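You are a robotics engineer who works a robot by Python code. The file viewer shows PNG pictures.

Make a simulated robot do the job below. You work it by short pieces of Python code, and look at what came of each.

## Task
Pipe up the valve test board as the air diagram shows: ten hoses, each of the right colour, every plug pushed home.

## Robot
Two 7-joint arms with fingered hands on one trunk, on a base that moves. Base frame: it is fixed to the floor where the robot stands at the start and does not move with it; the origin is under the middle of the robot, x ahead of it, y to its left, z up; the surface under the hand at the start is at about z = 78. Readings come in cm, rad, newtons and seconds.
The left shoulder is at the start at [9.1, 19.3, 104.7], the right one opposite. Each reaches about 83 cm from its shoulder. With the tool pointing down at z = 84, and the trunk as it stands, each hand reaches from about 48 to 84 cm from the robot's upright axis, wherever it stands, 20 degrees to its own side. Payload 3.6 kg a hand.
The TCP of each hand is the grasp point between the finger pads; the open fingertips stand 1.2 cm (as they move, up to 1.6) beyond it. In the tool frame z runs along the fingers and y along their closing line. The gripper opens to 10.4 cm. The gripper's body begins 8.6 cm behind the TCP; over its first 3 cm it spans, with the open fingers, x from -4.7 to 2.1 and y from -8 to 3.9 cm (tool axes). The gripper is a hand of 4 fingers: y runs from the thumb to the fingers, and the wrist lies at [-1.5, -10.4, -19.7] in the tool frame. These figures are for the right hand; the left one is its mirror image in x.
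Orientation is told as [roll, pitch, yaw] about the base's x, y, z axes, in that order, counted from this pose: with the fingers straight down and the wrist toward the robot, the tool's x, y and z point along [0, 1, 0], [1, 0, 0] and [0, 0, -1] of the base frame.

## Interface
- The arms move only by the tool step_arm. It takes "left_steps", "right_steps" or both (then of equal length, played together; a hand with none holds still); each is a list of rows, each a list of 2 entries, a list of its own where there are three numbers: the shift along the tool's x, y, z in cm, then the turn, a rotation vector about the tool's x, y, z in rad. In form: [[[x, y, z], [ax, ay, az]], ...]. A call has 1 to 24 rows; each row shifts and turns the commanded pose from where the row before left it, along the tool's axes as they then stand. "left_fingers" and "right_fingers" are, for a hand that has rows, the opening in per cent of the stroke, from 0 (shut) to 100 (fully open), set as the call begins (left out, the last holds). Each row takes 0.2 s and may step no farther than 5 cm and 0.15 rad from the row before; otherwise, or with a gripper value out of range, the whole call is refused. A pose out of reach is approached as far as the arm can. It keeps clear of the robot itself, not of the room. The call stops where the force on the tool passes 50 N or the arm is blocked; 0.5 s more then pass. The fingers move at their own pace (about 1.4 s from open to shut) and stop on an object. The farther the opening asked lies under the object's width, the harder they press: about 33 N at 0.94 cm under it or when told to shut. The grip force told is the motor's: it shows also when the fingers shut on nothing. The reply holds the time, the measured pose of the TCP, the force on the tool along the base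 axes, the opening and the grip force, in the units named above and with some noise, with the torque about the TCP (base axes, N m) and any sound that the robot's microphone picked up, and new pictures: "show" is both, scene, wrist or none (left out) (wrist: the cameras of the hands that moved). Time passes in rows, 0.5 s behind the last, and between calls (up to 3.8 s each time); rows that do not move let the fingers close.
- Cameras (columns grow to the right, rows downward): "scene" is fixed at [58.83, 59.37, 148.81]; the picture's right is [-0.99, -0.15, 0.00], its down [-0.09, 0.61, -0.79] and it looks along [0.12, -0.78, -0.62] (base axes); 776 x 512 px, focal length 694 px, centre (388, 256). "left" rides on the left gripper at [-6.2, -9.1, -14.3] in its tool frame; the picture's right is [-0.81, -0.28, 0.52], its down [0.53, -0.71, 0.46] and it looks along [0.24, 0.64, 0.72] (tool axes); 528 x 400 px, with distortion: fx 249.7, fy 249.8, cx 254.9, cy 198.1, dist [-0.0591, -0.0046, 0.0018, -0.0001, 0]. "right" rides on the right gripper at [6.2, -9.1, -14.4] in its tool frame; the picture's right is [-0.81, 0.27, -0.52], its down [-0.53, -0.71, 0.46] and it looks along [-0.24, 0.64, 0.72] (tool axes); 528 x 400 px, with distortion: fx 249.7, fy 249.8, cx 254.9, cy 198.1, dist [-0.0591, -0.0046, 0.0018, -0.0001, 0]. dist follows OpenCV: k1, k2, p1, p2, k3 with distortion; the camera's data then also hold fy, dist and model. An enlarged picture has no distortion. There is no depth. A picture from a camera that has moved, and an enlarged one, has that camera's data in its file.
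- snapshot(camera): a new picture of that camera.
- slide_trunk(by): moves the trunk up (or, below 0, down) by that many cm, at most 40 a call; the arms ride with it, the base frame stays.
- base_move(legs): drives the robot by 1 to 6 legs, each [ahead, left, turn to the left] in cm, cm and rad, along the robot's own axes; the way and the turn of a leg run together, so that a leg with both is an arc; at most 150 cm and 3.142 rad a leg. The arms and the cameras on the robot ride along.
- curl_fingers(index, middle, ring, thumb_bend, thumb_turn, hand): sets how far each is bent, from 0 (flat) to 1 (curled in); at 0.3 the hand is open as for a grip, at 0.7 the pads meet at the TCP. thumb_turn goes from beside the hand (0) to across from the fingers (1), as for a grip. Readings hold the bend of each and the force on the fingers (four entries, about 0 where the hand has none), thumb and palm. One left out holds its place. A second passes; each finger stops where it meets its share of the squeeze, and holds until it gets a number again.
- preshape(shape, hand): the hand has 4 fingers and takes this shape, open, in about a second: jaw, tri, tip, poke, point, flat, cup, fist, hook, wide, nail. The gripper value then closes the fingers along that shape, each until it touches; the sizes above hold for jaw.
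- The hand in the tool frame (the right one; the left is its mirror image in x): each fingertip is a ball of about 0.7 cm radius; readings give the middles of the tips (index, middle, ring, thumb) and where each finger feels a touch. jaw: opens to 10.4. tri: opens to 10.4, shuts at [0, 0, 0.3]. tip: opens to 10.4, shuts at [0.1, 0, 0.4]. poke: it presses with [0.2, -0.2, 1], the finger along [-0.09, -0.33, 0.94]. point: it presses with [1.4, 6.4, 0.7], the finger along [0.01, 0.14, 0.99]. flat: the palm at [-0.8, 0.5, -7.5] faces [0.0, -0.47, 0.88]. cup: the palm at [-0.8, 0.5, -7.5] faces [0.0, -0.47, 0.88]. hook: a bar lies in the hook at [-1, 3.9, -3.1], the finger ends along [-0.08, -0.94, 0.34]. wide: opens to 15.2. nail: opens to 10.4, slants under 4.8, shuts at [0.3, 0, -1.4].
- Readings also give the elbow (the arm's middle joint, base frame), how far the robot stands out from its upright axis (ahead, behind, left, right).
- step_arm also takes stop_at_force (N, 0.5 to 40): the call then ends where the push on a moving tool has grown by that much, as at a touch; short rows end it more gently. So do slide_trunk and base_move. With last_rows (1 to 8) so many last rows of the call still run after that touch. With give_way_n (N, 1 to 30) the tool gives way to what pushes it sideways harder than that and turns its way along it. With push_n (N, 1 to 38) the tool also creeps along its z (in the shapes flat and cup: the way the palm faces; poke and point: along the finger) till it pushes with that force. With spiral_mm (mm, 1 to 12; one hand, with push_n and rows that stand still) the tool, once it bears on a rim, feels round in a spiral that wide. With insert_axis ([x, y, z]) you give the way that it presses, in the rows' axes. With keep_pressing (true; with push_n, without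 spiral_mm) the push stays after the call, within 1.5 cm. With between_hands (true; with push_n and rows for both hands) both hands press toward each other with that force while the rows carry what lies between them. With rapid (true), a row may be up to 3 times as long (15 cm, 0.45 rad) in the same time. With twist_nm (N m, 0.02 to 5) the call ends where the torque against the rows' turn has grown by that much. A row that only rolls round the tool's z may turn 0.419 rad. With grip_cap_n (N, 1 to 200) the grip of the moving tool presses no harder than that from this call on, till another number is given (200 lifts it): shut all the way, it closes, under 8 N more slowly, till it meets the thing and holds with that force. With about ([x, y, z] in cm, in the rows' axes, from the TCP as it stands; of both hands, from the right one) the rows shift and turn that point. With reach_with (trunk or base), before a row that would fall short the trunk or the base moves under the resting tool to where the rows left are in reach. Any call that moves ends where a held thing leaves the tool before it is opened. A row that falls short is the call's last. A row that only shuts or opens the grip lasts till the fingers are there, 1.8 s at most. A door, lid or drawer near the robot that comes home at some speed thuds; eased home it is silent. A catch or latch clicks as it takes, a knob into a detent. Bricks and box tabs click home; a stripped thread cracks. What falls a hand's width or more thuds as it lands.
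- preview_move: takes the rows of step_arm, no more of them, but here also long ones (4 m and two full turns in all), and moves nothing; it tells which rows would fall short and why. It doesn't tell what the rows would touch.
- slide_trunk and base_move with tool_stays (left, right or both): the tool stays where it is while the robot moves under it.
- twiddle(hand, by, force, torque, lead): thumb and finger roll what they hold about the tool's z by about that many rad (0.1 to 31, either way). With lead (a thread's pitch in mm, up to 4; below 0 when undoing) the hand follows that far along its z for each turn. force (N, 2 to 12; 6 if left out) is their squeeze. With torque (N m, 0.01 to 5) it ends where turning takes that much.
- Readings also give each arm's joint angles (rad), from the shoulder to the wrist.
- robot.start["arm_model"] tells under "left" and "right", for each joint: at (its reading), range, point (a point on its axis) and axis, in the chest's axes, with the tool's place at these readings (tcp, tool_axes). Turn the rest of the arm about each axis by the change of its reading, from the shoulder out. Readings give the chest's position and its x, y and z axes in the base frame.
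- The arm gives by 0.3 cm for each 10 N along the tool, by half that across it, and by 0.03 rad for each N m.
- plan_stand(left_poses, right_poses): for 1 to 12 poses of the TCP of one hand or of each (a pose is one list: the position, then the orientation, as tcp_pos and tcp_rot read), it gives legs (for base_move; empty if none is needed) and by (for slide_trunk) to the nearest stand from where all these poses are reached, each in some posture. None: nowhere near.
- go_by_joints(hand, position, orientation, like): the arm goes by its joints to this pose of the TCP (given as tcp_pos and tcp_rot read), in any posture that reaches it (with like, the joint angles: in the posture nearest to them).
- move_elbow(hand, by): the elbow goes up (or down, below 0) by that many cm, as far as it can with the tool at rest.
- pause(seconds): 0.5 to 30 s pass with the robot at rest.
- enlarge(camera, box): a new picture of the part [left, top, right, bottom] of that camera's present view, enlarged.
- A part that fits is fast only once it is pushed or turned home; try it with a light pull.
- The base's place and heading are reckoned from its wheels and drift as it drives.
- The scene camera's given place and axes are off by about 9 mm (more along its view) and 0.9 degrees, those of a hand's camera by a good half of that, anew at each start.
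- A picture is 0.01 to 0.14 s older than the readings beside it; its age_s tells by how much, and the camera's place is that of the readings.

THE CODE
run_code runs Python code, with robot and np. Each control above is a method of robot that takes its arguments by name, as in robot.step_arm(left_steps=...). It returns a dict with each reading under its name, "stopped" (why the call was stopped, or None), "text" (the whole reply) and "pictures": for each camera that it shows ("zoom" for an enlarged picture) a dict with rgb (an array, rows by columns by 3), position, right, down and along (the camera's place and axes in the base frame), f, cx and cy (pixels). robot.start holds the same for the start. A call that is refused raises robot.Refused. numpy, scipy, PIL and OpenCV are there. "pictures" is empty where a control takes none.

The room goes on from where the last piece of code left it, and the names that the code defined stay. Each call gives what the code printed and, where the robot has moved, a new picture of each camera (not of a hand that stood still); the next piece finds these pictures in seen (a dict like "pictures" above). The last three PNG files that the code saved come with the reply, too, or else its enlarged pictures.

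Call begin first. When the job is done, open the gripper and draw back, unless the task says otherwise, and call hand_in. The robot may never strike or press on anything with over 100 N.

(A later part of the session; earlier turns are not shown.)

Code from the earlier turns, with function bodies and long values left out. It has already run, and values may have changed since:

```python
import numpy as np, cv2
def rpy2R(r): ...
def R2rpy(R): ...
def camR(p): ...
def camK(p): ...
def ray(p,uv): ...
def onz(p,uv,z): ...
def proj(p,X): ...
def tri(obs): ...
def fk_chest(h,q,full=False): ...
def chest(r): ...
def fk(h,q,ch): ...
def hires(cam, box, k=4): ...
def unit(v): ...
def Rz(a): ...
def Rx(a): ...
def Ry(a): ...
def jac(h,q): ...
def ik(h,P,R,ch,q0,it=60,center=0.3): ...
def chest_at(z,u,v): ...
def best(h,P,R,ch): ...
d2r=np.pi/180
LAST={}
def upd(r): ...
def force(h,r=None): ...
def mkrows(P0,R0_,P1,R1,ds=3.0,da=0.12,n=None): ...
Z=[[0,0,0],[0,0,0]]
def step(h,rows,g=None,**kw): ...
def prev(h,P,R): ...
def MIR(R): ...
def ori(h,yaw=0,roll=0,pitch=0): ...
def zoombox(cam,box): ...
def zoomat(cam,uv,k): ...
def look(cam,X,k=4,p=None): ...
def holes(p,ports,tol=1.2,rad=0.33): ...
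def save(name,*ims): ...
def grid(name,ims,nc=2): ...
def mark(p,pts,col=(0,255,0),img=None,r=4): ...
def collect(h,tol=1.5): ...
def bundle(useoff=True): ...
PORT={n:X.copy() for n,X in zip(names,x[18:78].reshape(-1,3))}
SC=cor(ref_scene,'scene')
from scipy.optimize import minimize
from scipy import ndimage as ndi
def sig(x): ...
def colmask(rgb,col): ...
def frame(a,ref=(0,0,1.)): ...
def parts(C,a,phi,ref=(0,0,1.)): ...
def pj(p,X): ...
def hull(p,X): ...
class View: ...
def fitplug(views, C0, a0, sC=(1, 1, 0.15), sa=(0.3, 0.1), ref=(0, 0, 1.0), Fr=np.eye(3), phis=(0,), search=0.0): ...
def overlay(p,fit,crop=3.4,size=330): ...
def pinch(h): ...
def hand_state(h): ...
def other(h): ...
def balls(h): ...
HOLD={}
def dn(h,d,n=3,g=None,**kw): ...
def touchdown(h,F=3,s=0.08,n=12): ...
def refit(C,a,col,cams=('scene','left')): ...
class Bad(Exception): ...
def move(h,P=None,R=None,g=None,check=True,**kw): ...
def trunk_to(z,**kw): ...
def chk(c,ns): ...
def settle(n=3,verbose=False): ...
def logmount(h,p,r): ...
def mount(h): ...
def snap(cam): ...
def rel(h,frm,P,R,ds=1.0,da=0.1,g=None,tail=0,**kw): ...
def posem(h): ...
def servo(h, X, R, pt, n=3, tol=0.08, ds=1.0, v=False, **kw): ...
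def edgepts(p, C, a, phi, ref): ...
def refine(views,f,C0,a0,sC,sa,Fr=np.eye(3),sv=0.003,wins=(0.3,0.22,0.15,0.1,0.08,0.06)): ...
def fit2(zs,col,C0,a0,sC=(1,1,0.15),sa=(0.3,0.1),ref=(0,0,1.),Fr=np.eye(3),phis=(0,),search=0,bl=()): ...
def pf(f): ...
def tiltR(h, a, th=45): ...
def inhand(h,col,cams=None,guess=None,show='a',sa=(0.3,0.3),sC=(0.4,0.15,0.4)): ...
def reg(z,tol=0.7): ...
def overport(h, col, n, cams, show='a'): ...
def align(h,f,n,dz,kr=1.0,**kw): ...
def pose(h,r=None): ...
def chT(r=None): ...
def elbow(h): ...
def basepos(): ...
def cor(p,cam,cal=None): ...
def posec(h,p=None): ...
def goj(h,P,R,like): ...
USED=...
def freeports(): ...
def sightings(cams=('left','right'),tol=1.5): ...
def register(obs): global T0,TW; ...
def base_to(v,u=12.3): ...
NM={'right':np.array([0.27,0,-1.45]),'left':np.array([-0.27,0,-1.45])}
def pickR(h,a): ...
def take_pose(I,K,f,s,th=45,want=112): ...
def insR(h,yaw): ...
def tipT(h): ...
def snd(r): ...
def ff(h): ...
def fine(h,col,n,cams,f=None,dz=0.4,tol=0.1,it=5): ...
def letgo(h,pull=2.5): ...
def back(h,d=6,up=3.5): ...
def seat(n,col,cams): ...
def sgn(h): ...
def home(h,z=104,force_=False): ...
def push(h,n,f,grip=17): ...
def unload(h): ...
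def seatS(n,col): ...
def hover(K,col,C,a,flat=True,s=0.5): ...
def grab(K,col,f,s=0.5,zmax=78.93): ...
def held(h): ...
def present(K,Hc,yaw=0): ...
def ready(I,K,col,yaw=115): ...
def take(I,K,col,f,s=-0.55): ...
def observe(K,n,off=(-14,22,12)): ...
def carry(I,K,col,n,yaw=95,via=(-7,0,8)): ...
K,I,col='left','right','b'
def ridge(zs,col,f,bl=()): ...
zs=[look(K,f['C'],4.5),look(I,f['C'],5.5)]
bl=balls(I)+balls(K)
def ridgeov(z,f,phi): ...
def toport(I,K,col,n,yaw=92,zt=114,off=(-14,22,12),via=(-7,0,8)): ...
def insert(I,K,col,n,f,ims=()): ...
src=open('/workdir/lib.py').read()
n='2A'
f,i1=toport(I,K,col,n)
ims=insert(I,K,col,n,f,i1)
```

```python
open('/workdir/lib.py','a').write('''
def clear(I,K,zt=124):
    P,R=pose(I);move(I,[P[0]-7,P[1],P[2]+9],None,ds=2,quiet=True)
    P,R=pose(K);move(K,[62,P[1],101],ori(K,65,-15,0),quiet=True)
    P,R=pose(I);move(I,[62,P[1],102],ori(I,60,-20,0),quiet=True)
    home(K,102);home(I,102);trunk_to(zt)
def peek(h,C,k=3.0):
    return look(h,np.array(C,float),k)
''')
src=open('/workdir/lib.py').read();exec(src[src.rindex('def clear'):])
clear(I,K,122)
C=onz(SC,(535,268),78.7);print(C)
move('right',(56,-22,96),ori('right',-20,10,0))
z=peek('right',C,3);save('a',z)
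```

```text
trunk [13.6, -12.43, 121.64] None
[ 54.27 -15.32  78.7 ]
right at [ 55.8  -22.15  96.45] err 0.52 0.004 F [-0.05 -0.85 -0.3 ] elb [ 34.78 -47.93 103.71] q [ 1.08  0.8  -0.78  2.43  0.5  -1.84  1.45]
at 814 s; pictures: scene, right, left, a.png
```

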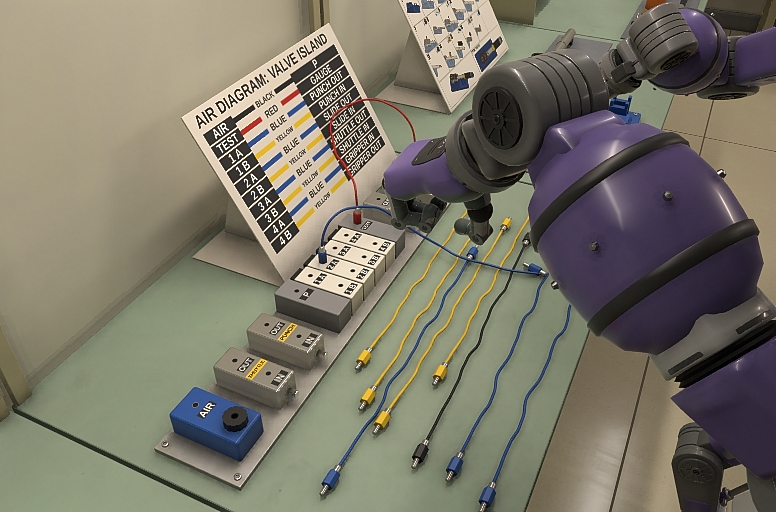

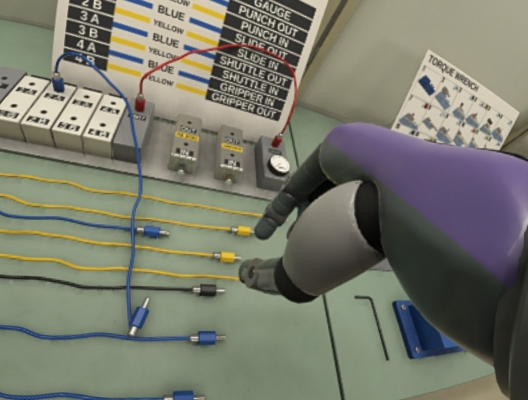

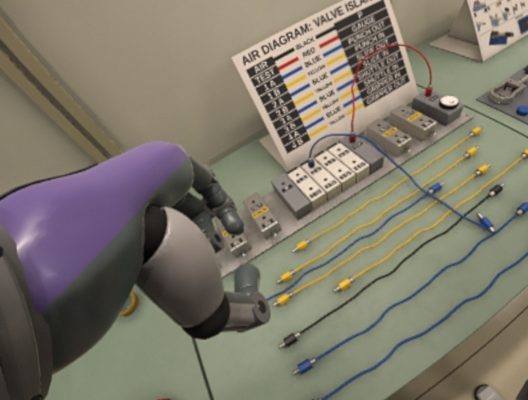

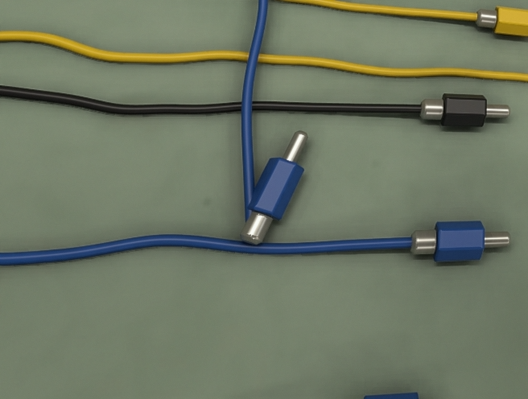

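```python
C=onz(z,(277,190),78.6);T=onz(z,(303,133),78.6);print(C,T)
zs=[look('right',C,7),look('left',C,11),look('scene',C,10)]
f=fit2(zs[:2],'b',C,T-C,sC=(.5,.5,.3),sa=(.2,.2),phis=(0,.5));print(pf(f))
for uv in ((250,215),(247,150),(247,100),(254,50),(263,5)): print(onz(z,uv,78.4))
save('a',zs[0],zs[1],zs[2]['rgb'][56:456,120:650])
```

```text
[ 54.02 -15.17  78.6 ] [ 56.26 -15.77  78.6 ]
C [ 54.09 -15.1   78.5 ] a [ 0.95 -0.3  -0.05] phi 0.00 inl [39. 49.] off [0.   0.07]
[ 53.14 -14.35  78.4 ]
[ 55.57 -13.72  78.4 ]
[ 57.59 -13.28  78.4 ]
[ 59.79 -13.09  78.4 ]
[ 61.94 -13.02  78.4 ]
at 814 s; pictures: a.png
```

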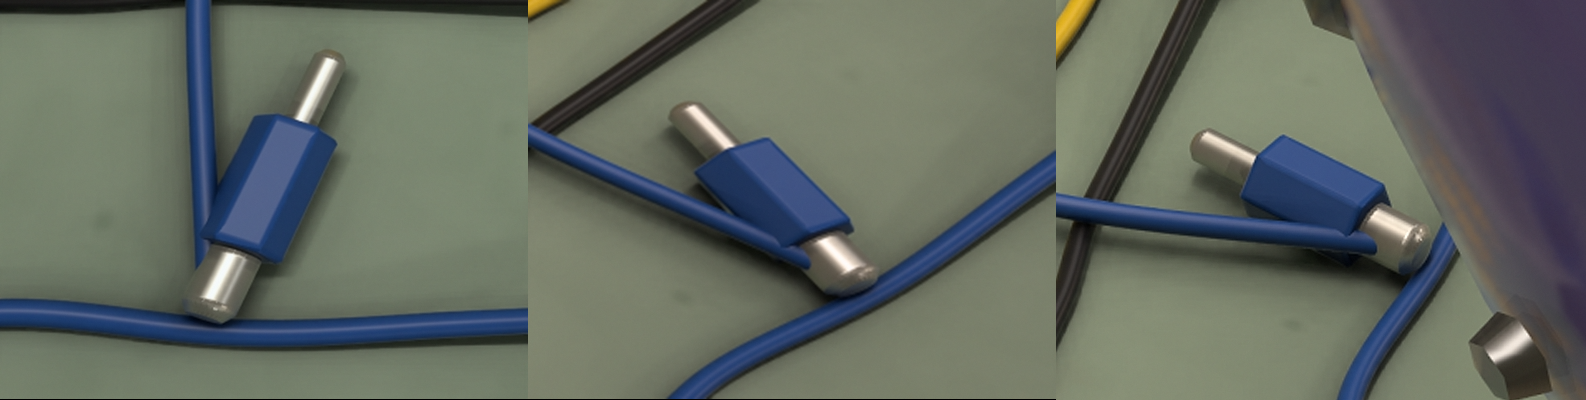

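```python
K,I='right','left'
trunk_to(125)
f,i1=hover(K,col,f['C']*[1,1,0]+[0,0,78.6],f['a']*[1,1,0],s=1.8)
step(K,[Z],g=14)
R=pickR(K,f['a']);G=f['C']+1.8*f['a']
servo(K,G+[0,0,0.75],R,NM[K],n=3,tol=0.1,stop_at_force=3)
touchdown(K,2.5);p0=pinch(K);y0=look(K,G,4)
r=step(K,[Z]*8,g=0,grip_cap_n=5,push_n=3);print(p0-G,pinch(K)-G,ff(K));y1=look(K,G,4)
dn(K,(0,0,0.5),0);dn(K,(0,0,0.6),2);upd(robot.pause(seconds=3));print('held',ff(K),LAST[K+'_fingertips'][0],LAST[K+'_fingertips'][3],LAST.get(K+'_touch'))
save('a',*i1,y0,y1,look(K,G,4))
```

```text
trunk [12.2, -12.13, 125.46] None
right at [ 57.15 -16.28  80.32] err 0.19 0.005 F [ 0.22 -0.04 -0.5 ] elb [ 31.75 -43.15 102.07] q [ 0.83  0.61 -0.79  1.62  1.15 -1.05 -0.69]
plug C [ 54.37 -14.81  78.6 ] a [ 0.96 -0.29  0.01] phi -0.07 inl [51.] off [0.]
[-0.08  0.24  0.59] [-0.05  0.03  0.37] (4.8, 4.8)
held (4.4, 4.5) [0.31, 0.68, -1.26] [0.25, -0.84, -1.49] [[0.35, 0.11, -0.9], None, None, [0.32, -0.34, -0.87]]
at 839 s; pictures: scene, right, left, a.png
```

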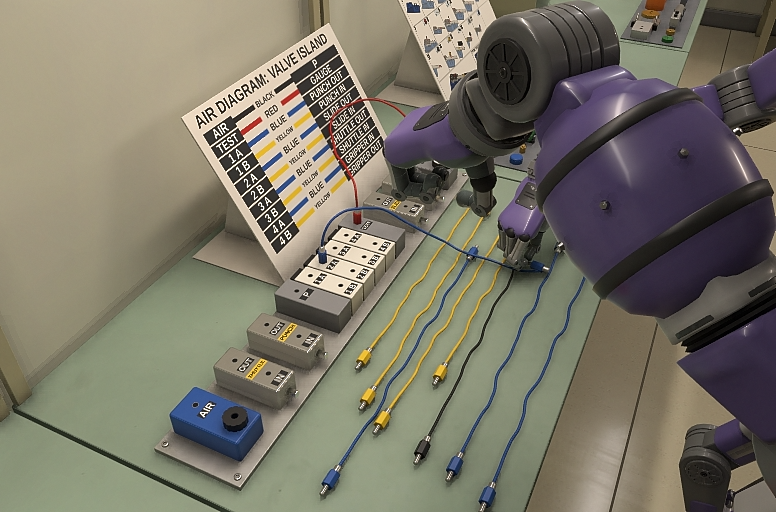

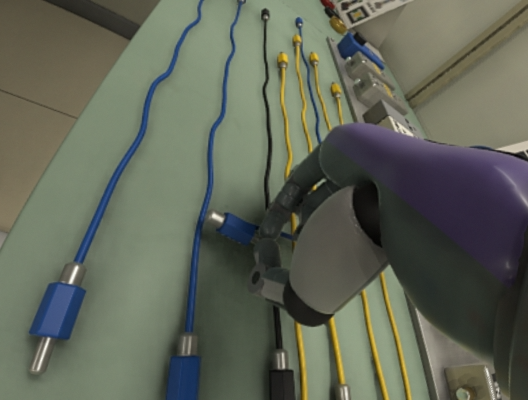

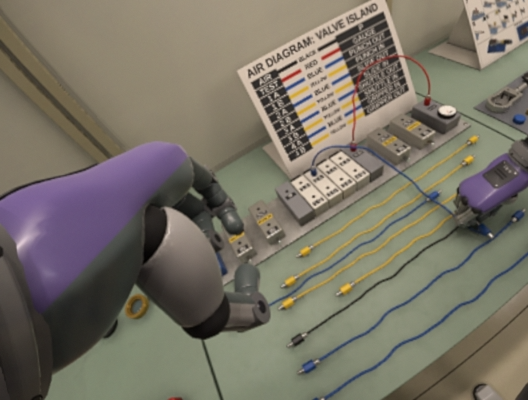

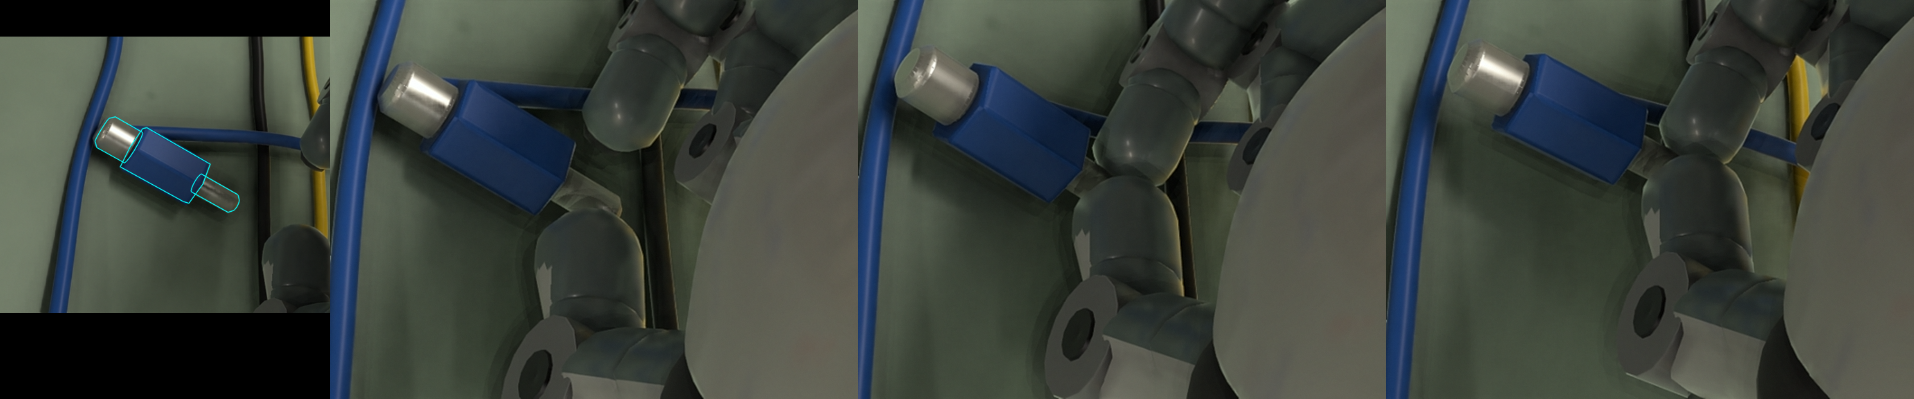

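```python
P0,R0_=pose(K);piv=pinch(K)-3.6*f['a'];ims=[]
for k,ang in enumerate((-30,-55,-80)):
    Q=Rz(ang*d2r);sh=np.array([2.4,-0.5,0.4])*(k+1)/3
    move(K,piv+Q@(P0-piv)+sh,Q@R0_,ds=0.6,da=0.07,quiet=True);print(ff(K),force(K))
    ims.append(look(K,piv+sh,2.6))
    if min(ff(K))<1: break
save('a',*ims)
```

```text
(4.3, 4.7) [-0.29  0.96 -0.2 ]
(4.3, 4.8) [1.26 1.01 0.1 ]
(4.2, 4.5) [-0.32 -0.31 -0.9 ]
at 844 s; pictures: scene, right, a.png
```

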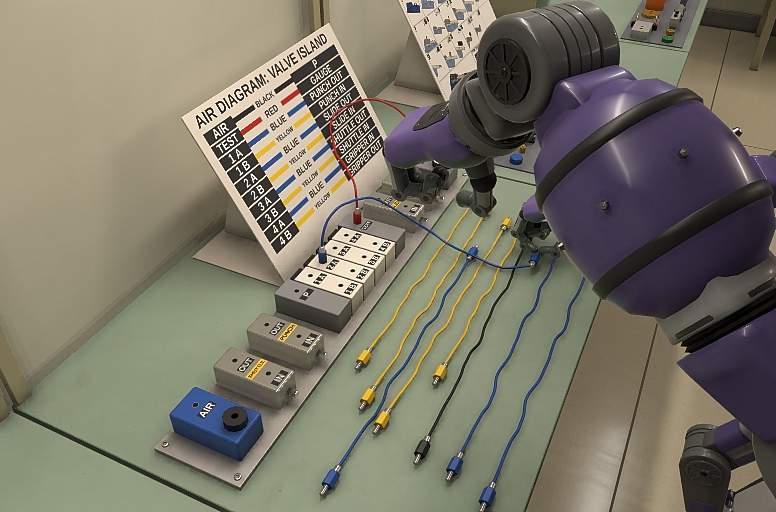

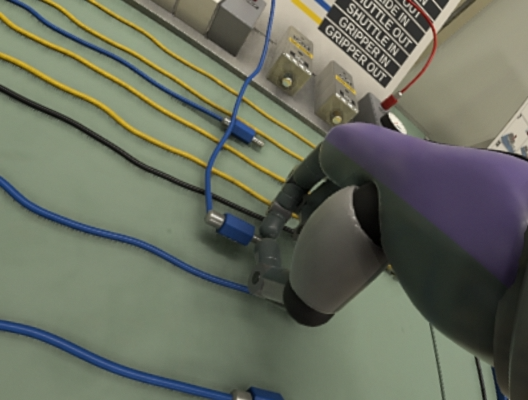

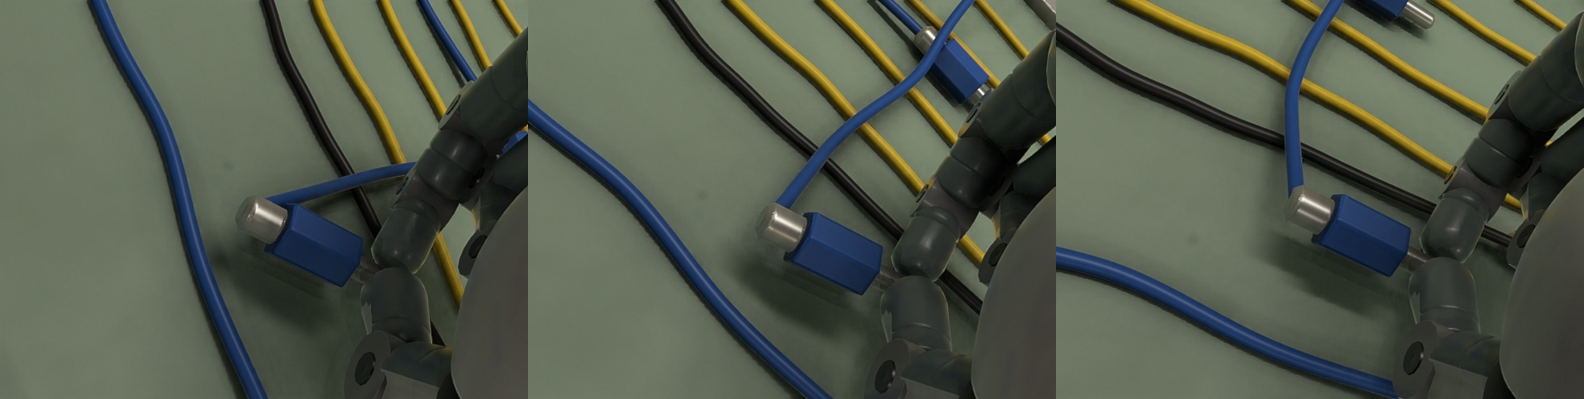

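```python
P,R=pose(K);a=-R[:,0];Cn=pinch(K)-1.8*a;print(Cn,a)
move(K,P+[55.05-Cn[0],-0.6,79.25-pinch(K)[2]],R,ds=0.5,quiet=True)
touchdown(K,2.0,n=7);Cn=pinch(K)-1.8*a;Cn[2]=78.6
step(K,[Z]*2,g=16);dn(K,(0,0,1.5),0);dn(K,(0,0,2),0)
z=look(K,Cn,3);f=fit2([z],col,Cn,a,sC=(1,1,.1),sa=(.4,.05),bl=balls(K),search=1.2);print(pf(f))
save('a',z,overlay(z,f))
```

```text
[ 54.95 -16.35  80.33] [-0.12 -0.99  0.  ]
C [ 54.76 -16.35  78.59] a [ 0.06 -1.   -0.  ] phi -0.10 inl [50.] off [0.]
at 853 s; pictures: scene, right, a.png
```

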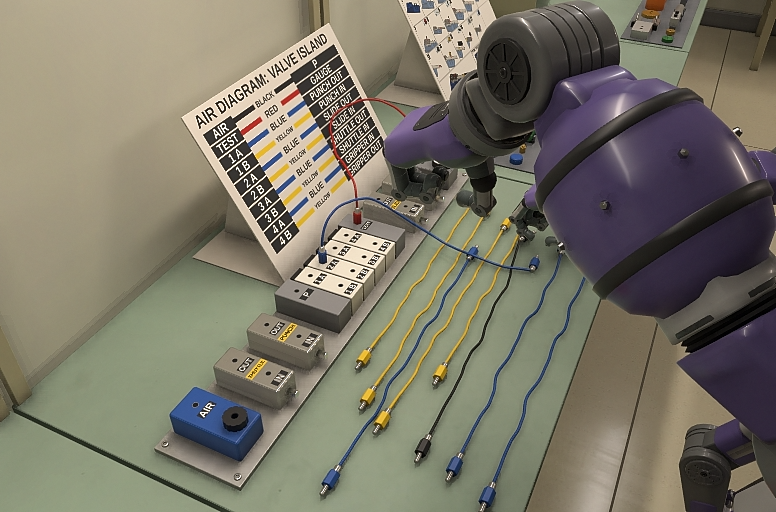

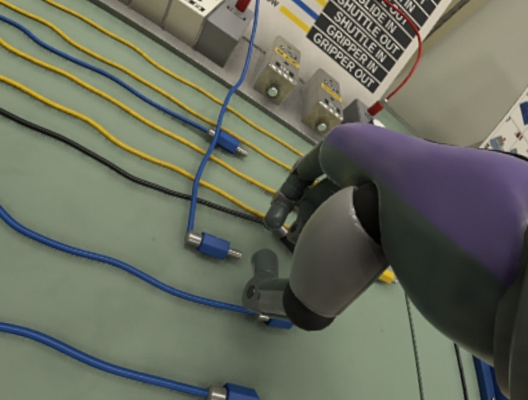

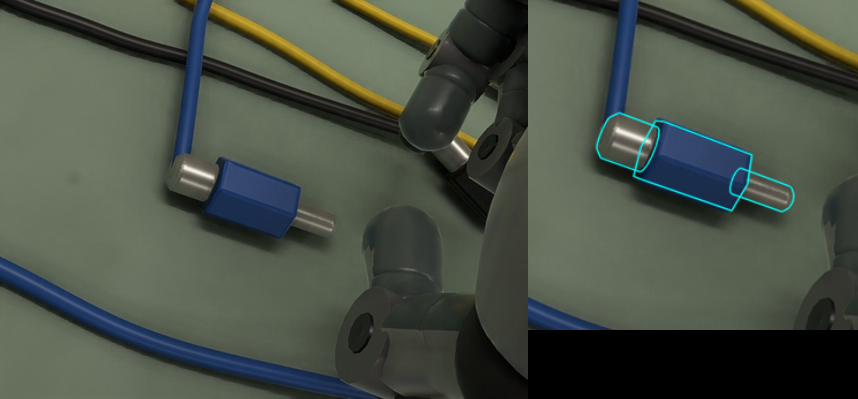

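```python
f,i1=hover(K,col,f['C']*[1,1,0]+[0,0,78.6],f['a']*[1,1,0])
f,i2=grab(K,col,f)
present(K,(60,-20,93))
f,i3=ready(I,K,col)
save('a',*i1,*i2,*i3)
```

```text
right at [ 55.14 -18.05  80.13] err 0.44 0.005 F [-0.23 -0.28  0.2 ] elb [ 21.04 -35.96  94.83] q [ 0.38  0.33 -0.49  1.98 -0.02 -1.28  0.55]
plug C [ 54.81 -16.35  78.6 ] a [ 0.05 -1.    0.  ] phi -0.10 inl [47.] off [0.]
down [0.05 0.05 0.14] closed [0.07 0.05 0.18] z 78.78 (2.9, 2.7) None
held (3.0, 2.8) [0.24, 1.3, -1.4] [0.22, -1.34, -1.61]
inhand C [ 0.95 -0.08 -1.37] a [-0.99  0.07 -0.11] theta -96.6 tip [-1.33  0.09 -1.63] phi 0.49 [41.] [0.]
right at [ 60.03 -18.65  92.01] err 0.07 0.002 F [ 0.5  -0.27  0.7 ] elb [ 21.18 -33.89  94.39] q [ 0.38  0.21  0.14  1.48  1.79 -1.07 -0.04]
left at [ 56.23 -18.18 100.26] err 0.21 0.009 F [ 0.94 -0.34  0.4 ] elb [ 39.74  22.83 106.7 ] q [ 1.22  0.45 -1.11  2.03  0.96 -0.94 -0.93]
inhand C [ 0.93 -0.06 -1.28] a [-0.99  0.11 -0.05] theta -92.9 tip [-1.36  0.2  -1.39] phi -0.19 [45. 47.] [0.   0.01]
at 888 s; pictures: scene, right, left, a.png
```

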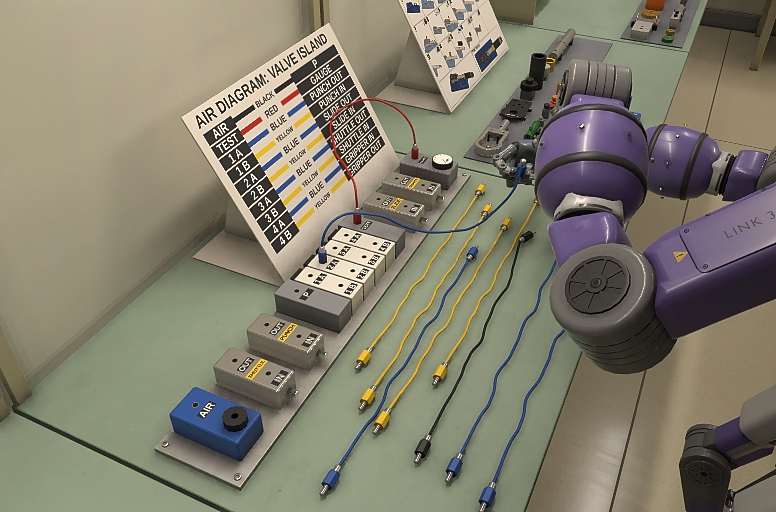

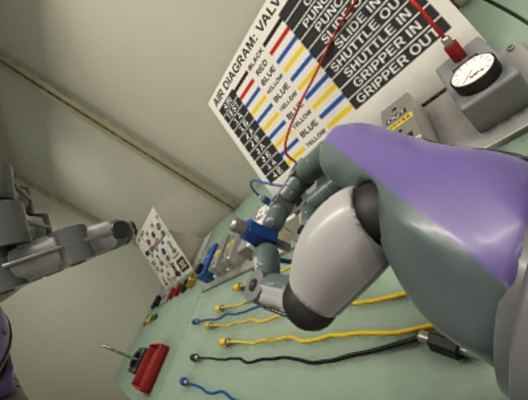

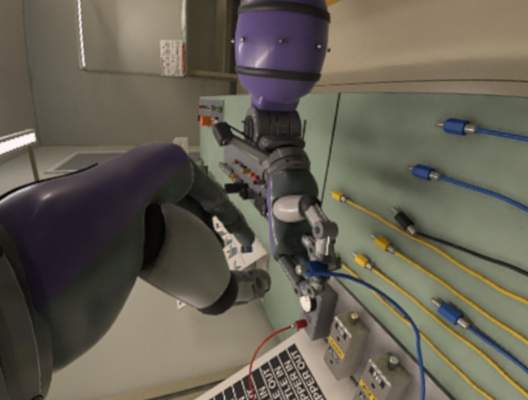

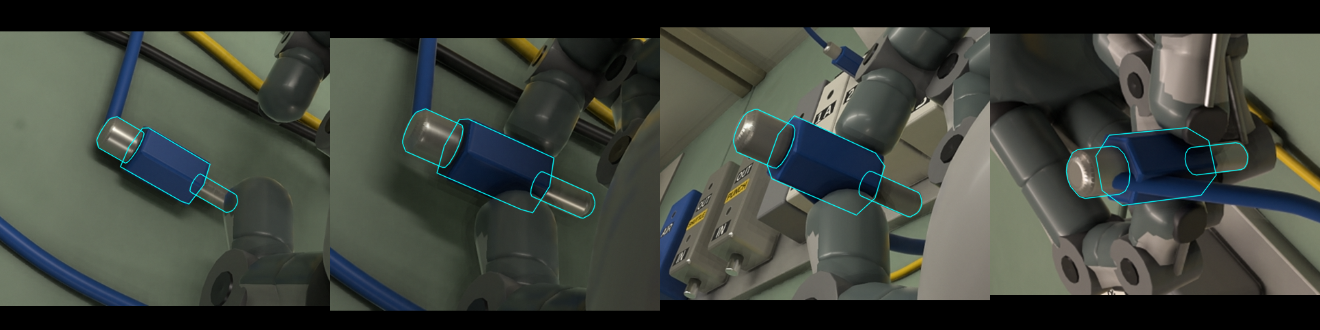

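```python
open('/workdir/lib.py','a').write('''
def plugto(K,C,yaw,roll,ds=1.0,da=0.07):
    R=ori(K,yaw,roll,0);move(K,np.array(C,float)-R@HOLD[K][0],R,ds=ds,da=da,quiet=True);held(K)
def arch(K,n,az,d0=37.0,d1=26.0,z0=84.5,z1=93,pics=False):
    # az: direction from port n to the plug, degrees from -u toward the picker's side
    dirv=np.array([-np.cos(az*d2r),sgn(K)*np.sin(az*d2r),0]);Pt=PORT[n]*[1,1,0];yaw=az-90;ims=[]
    for d,z,roll,yw in ((d0,z0,0,yaw),(d0-0.5,z0+0.5,25,yaw),(d0-0.35*(d0-d1),z0+1.5,55,yaw),(d0-0.75*(d0-d1),z0+0.55*(z1-z0),80,yaw*0.7),(d1,z1,90,0)):
        plugto(K,Pt+d*dirv+[0,0,z],yw,roll)
        if pics: ims.append(cv2.resize(snap(K)['rgb'],None,fx=.7,fy=.7,interpolation=cv2.INTER_AREA))
    return ims
''')
src=open('/workdir/lib.py').read();exec(src[src.rindex('def plugto'):])
move(I,(54,-4,104),ori(I,70,-20,0),quiet=True)
plugto(K,(57,-21,89),-25,45)
ims=arch(K,'2A',42,pics=True)
save('a',*ims)
```

```text
at 905 s; pictures: scene, right, left, a.png
```

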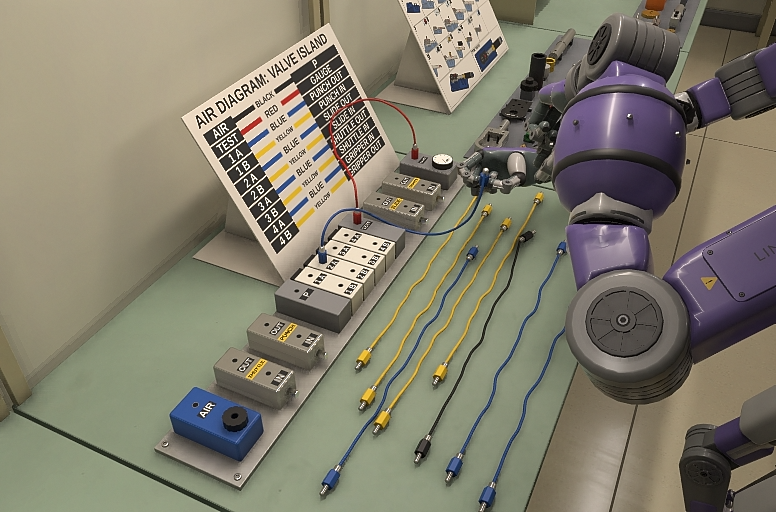

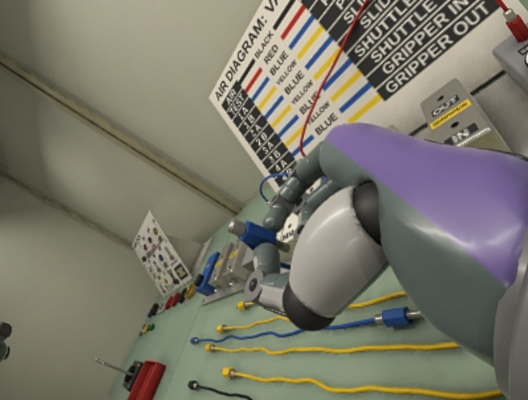

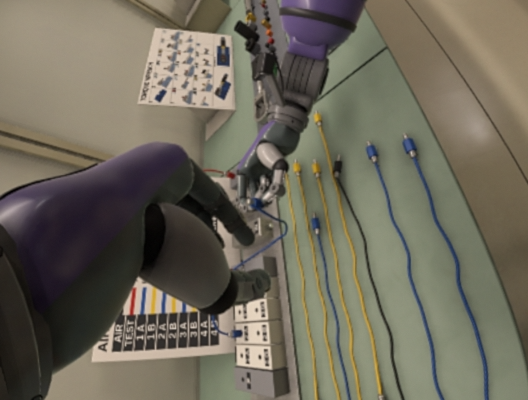

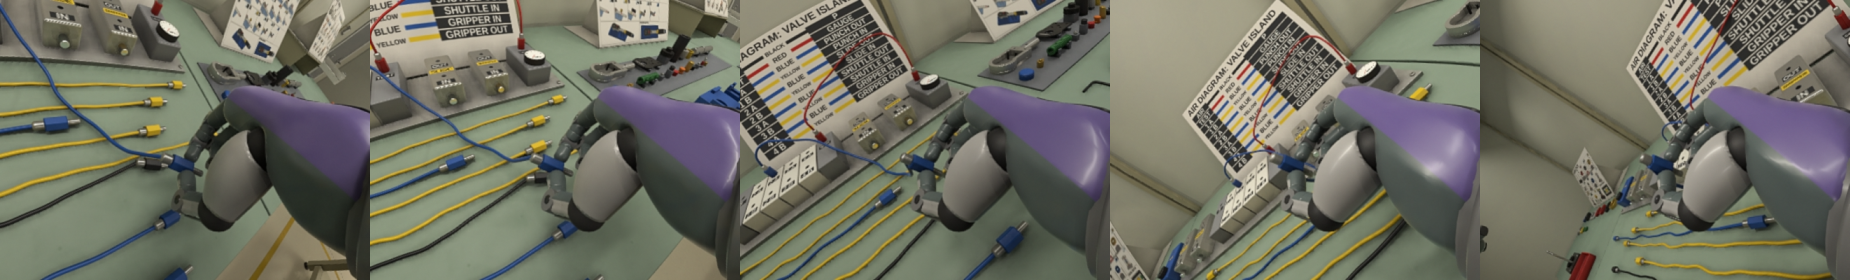

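```python
Cc=np.array([58,-26,90.]);ims=[]
for yw in (0,-50,-90,0,45):
    try:
        if yw==0 and ims: plugto(K,Cc,-45,70)
        plugto(K,Cc,yw,70)
    except Bad as e: print(yw,str(e)[:150]);continue
    z=look(I,Cc+[3,3,0],3.0);z2=look(K,Cc,2.2);print(yw,force(K),ff(K))
    ims.append(np.vstack([cv2.resize(q['rgb'],None,fx=.7,fy=.7,interpolation=cv2.INTER_AREA) for q in (z,z2)]))
save('a',*ims)
```

```text
0 [-0.1  -0.35 -0.7 ] (4.0, 3.9)
-50 [ 0.21 -0.35 -0.8 ] (3.9, 4.0)
-90 [-0.41 -0.02 -0.5 ] (3.8, 3.9)
0 [-0.28  0.23 -0.2 ] (3.8, 3.9)
45 [-0.3 -0.4 -0.6] (3.8, 3.9)
at 923 s; pictures: scene, right, a.png
```

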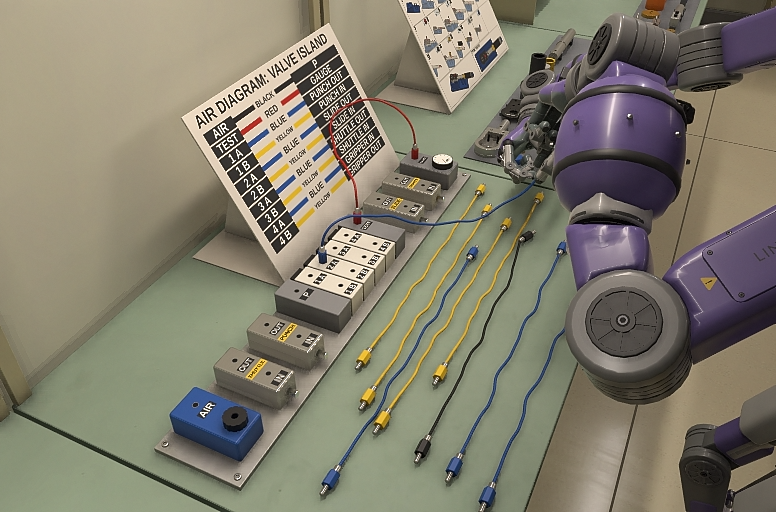

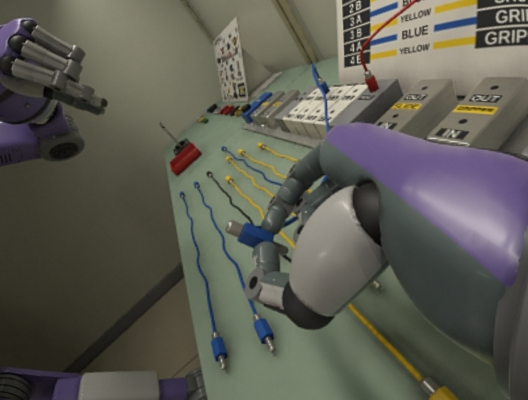

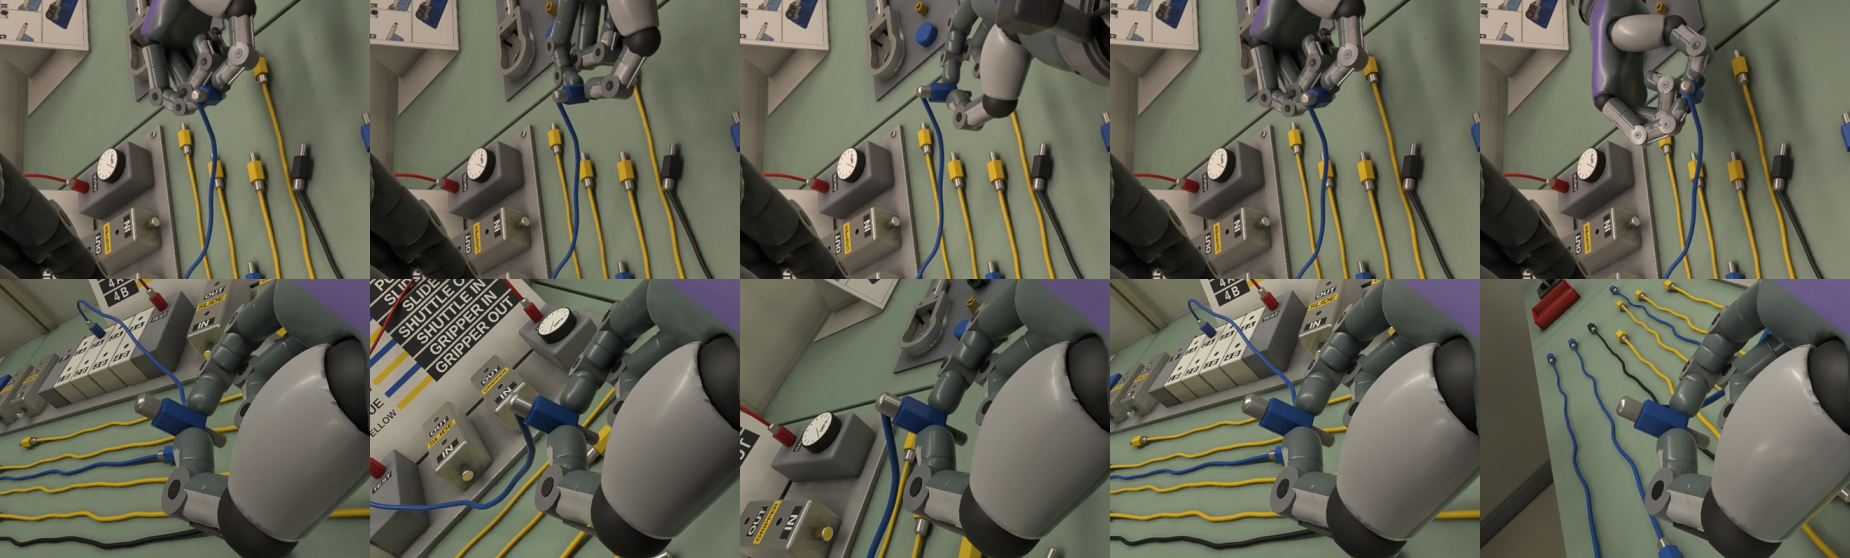

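```python
move(I,(48,34,97),ori(I,0,25,-20),quiet=True)
plugto(K,(57,-24,87),0,35)
ims=[]
def sc(): return zoombox('scene',[290,90,600,330])['rgb'][::2,::2]
for Cc,yw,ro in (((56,-22,81.5),-40,0),((61,-18.5,81.2),-40,0),((66,-15,81.2),-40,0),((68,-14,84),-40,20),((66,-16,89),-25,55)):
    plugto(K,Cc,yw,ro);ims.append(sc())
save('a',*ims)
```

```text
left at [47.78 34.45 97.03] err 0.51 0.006 F [ 0.4   0.75 -0.2 ] elb [  7.16  41.14 126.36] q [ 1.63  1.95 -1.91  2.02  0.23  0.17  1.58]
at 941 s; pictures: scene, right, left, a.png
```

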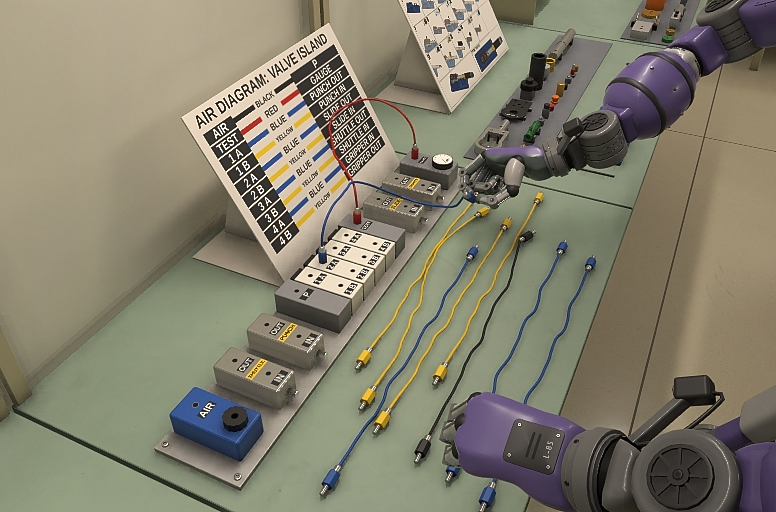

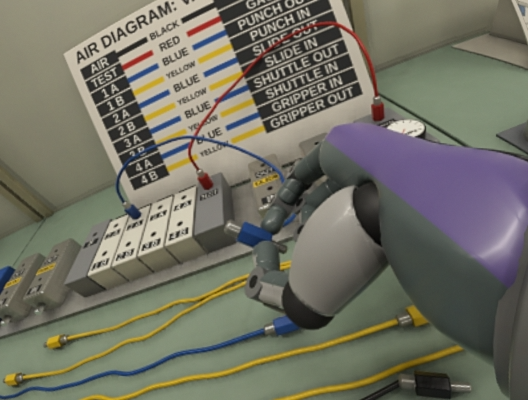

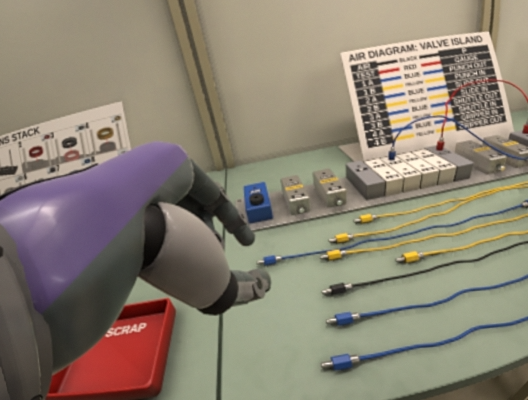

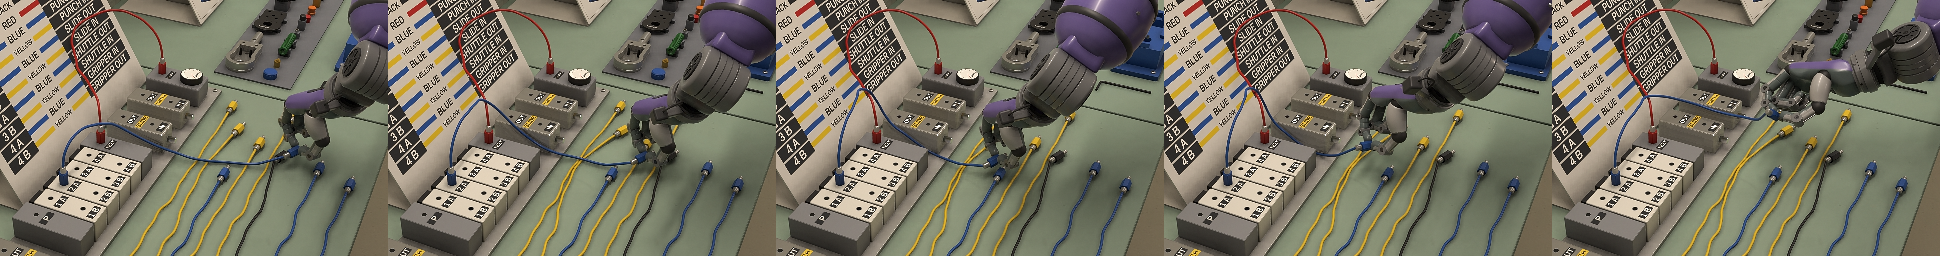

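```python
def plugR(K,C,R): move(K,np.array(C,float)-R@HOLD[K][0],R,ds=1.0,da=0.08,quiet=True);held(K)
Cc=np.array([58,-22,90.]);ims=[]
plugto(K,(62,-19,90),-30,30)
for pitch in (0,-55,35):
    row=[]
    for yw,ro in ((-45,-25),(-45,15)):
        try: plugR(K,Cc,ori(K,yw,ro,pitch))
        except Bad as e: print(pitch,ro,str(e)[:130]);row.append(np.zeros((256,388,3),np.uint8));continue
        row.append(look('scene',Cc+[5,5,-1],4.5)['rgb'][::2,::2])
    ims+=row
grid('a',ims[0::2]+ims[1::2],3)
```

```text
35 -25 reach right [ 56.6  -22.43  89.41]: right hand would fall short: row 7, 8 (row 7: the arm would meet the robot's body; short by 0.
at 961 s; pictures: scene, right, a.png
```

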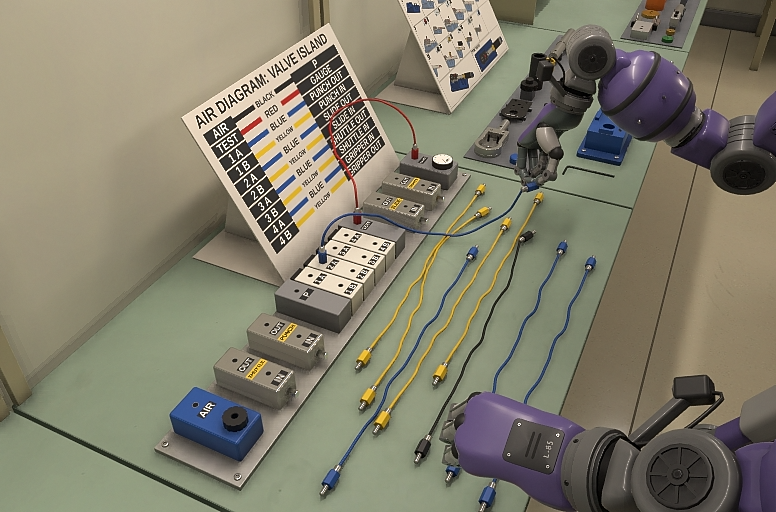

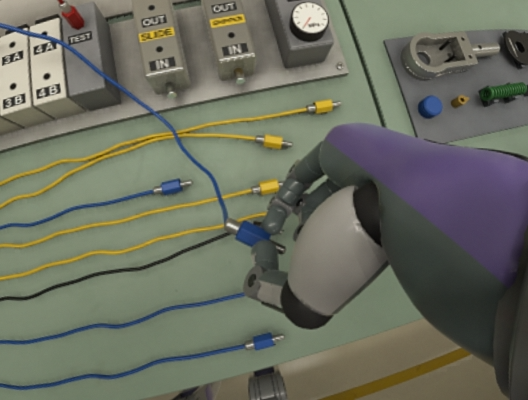

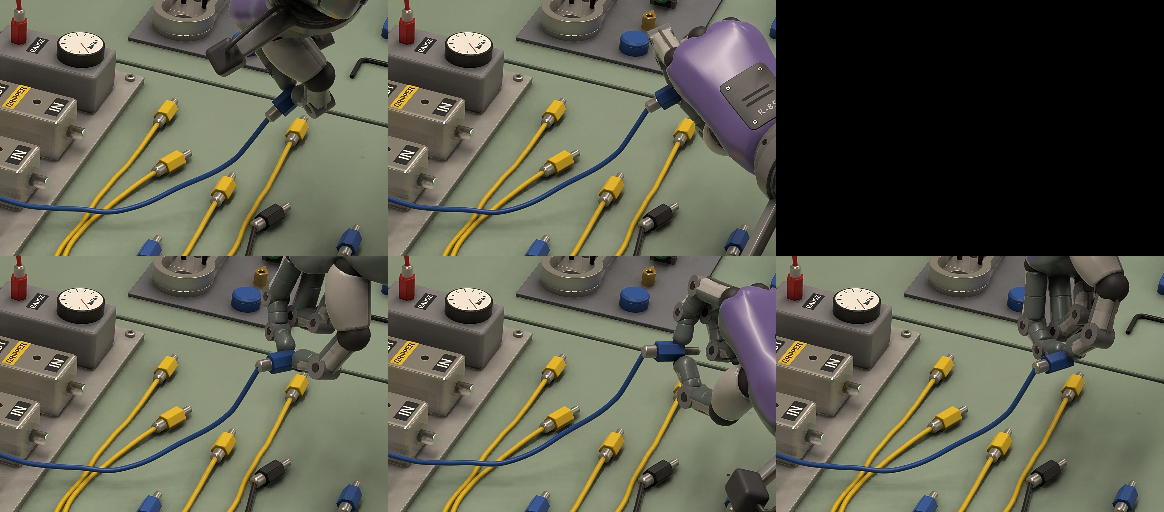

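```python
plugto(K,(58,-22,90),-30,20)
def elastica(Lb,path,N=22,L=44.):
    l=L/N;th=np.linspace(np.pi/2,-0.5,N);th[6:]=-0.4;out=[]
    for (bx,bz) in path:
        def E(t):
            x=np.cumsum(l*np.cos(t));z=np.cumsum(l*np.sin(t));d=np.diff(np.r_[np.pi/2,t]);w=np.r_[2,np.ones(N-1)]
            floor=np.where(x<8,-2.8,-7.2)
            return 0.5*np.sum(w*d**2)/l+np.sum(z-0.5*l*np.sin(t))*l/Lb**3+0.3*((x[-1]-bx)**2+(z[-1]-bz)**2)+0.3*np.sum(np.minimum(z-floor,0)**2)
        th=minimize(E,th,method='BFGS').x;out.append((np.r_[0,np.cumsum(l*np.cos(th))],np.r_[0,np.cumsum(l*np.sin(th))],th[-1]/d2r))
    return out
def dens(P,k=5): return [tuple(np.array(a)+(np.array(b)-a)*t) for a,b in zip(P[:-1],P[1:]) for t in np.arange(k)/k]+[P[-1]]
path=dens([(35.5,-7),(35,0),(31,5),(26,9.4)])
for Lb in (7,9,11,13,16):
    o=elastica(Lb,path);print(Lb,'apex at start %.1f'%o[0][1].max(),'end angles',[int(x[2]) for x in o[::3]],'apex %.1f'%o[-1][1].max())
```

```text
7 apex at start 4.4 end angles [3, 44, 70, 83, 90, 93] apex 9.3
9 apex at start 5.6 end angles [2, 37, 60, 75, 85, 96] apex 9.4
11 apex at start 6.4 end angles [3, 37, 57, 73, 88, 102] apex 9.4
13 apex at start 7.8 end angles [-28, -29, -31, -38, -44, -47] apex 19.1
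16 apex at start 7.7 end angles [-36, -36, -37, -42, -47, -50] apex 19.3
at 963 s; pictures: scene, right
```

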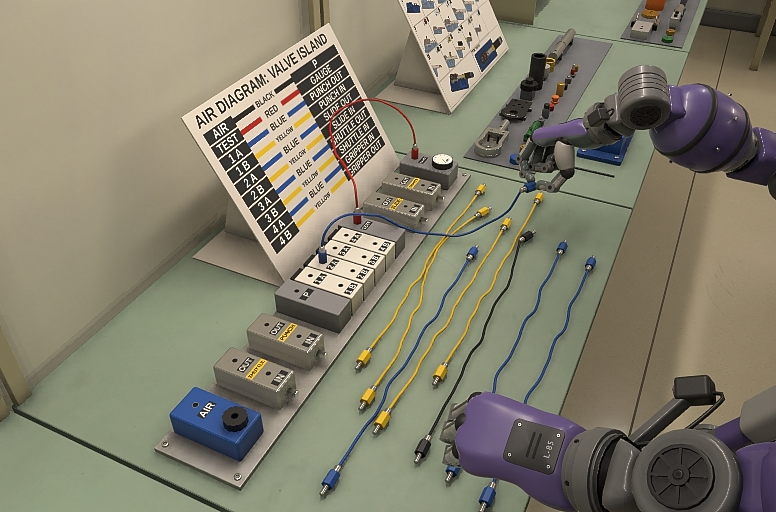

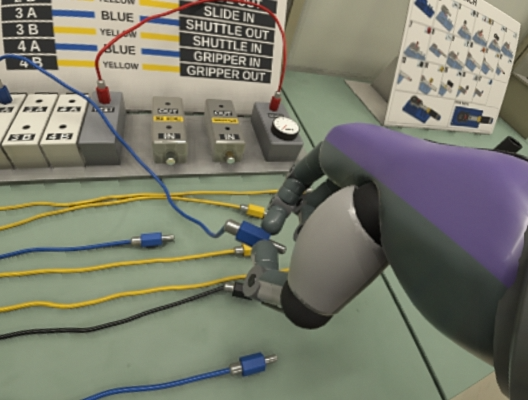

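```python
home(I,104)
A=PORT['2A'];dv=unit([-0.78,-0.62,0])
plugto(K,A*[1,1,0]+33*dv+[0,0,96],0,90)
def hose_in_plane(z,col,A,dv,smax=34):
    m=colmask(z['rgb'],col)>0.5;yy,xx=np.nonzero(m);nrm=np.cross(dv,[0,0,1.])
    D=np.c_[(xx-z['cx'])/z['f'],(yy-z['cy'])/z['f'],np.ones(len(xx))]@camR(z).T
    X=z['position']+D*(((A-z['position'])@nrm)/(D@nrm))[:,None];s=(X-A)@dv
    return [(k,round(float(np.median(X[(abs(s-k)<.5)&(X[:,2]>82),2])),1)) for k in range(4,smax,3) if ((abs(s-k)<.5)&(X[:,2]>82)).sum()>3]
z=look(I,A+17*dv+[0,0,8],2.0);print(hose_in_plane(z,'b',A,dv))
o=elastica(8,dens([(35.5,-7),(35,0),(33,12.4)]))[-1];print(np.c_[o[0],o[1]+85.6][::2].T)
save('a',mark(z,[A+k*dv+[0,0,np.interp(k,o[0],o[1])+3] for k in range(0,34,3)]))
```

```text
left at [ 57.4   21.96 104.  ] err 0.52 0.004 F [ 0.22 -0.04  0.1 ] elb [ 28.18  34.21 142.69] q [-0.09  2.34 -0.14  2.03  0.02  0.13  2.37]
goj None [ 0.65  1.31 -0.21  2.04  1.4  -1.08  0.41] [ 21.41  41.71 117.46]
[(4, 94.4), (7, 103.2), (10, 98.1), (13, 89.6), (16, 88.0), (19, 87.2), (22, 87.3), (25, 105.0), (28, 89.5), (31, 93.0)]
[[ 0.    2.35  6.3   9.88 13.36 17.12 21.1  24.84 27.88 30.11 31.72 32.99]
 [85.6  88.59 88.41 86.64 84.67 83.33 83.23 84.59 87.17 90.48 94.14 97.93]]
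at 972 s; pictures: scene, right, left, a.png
```

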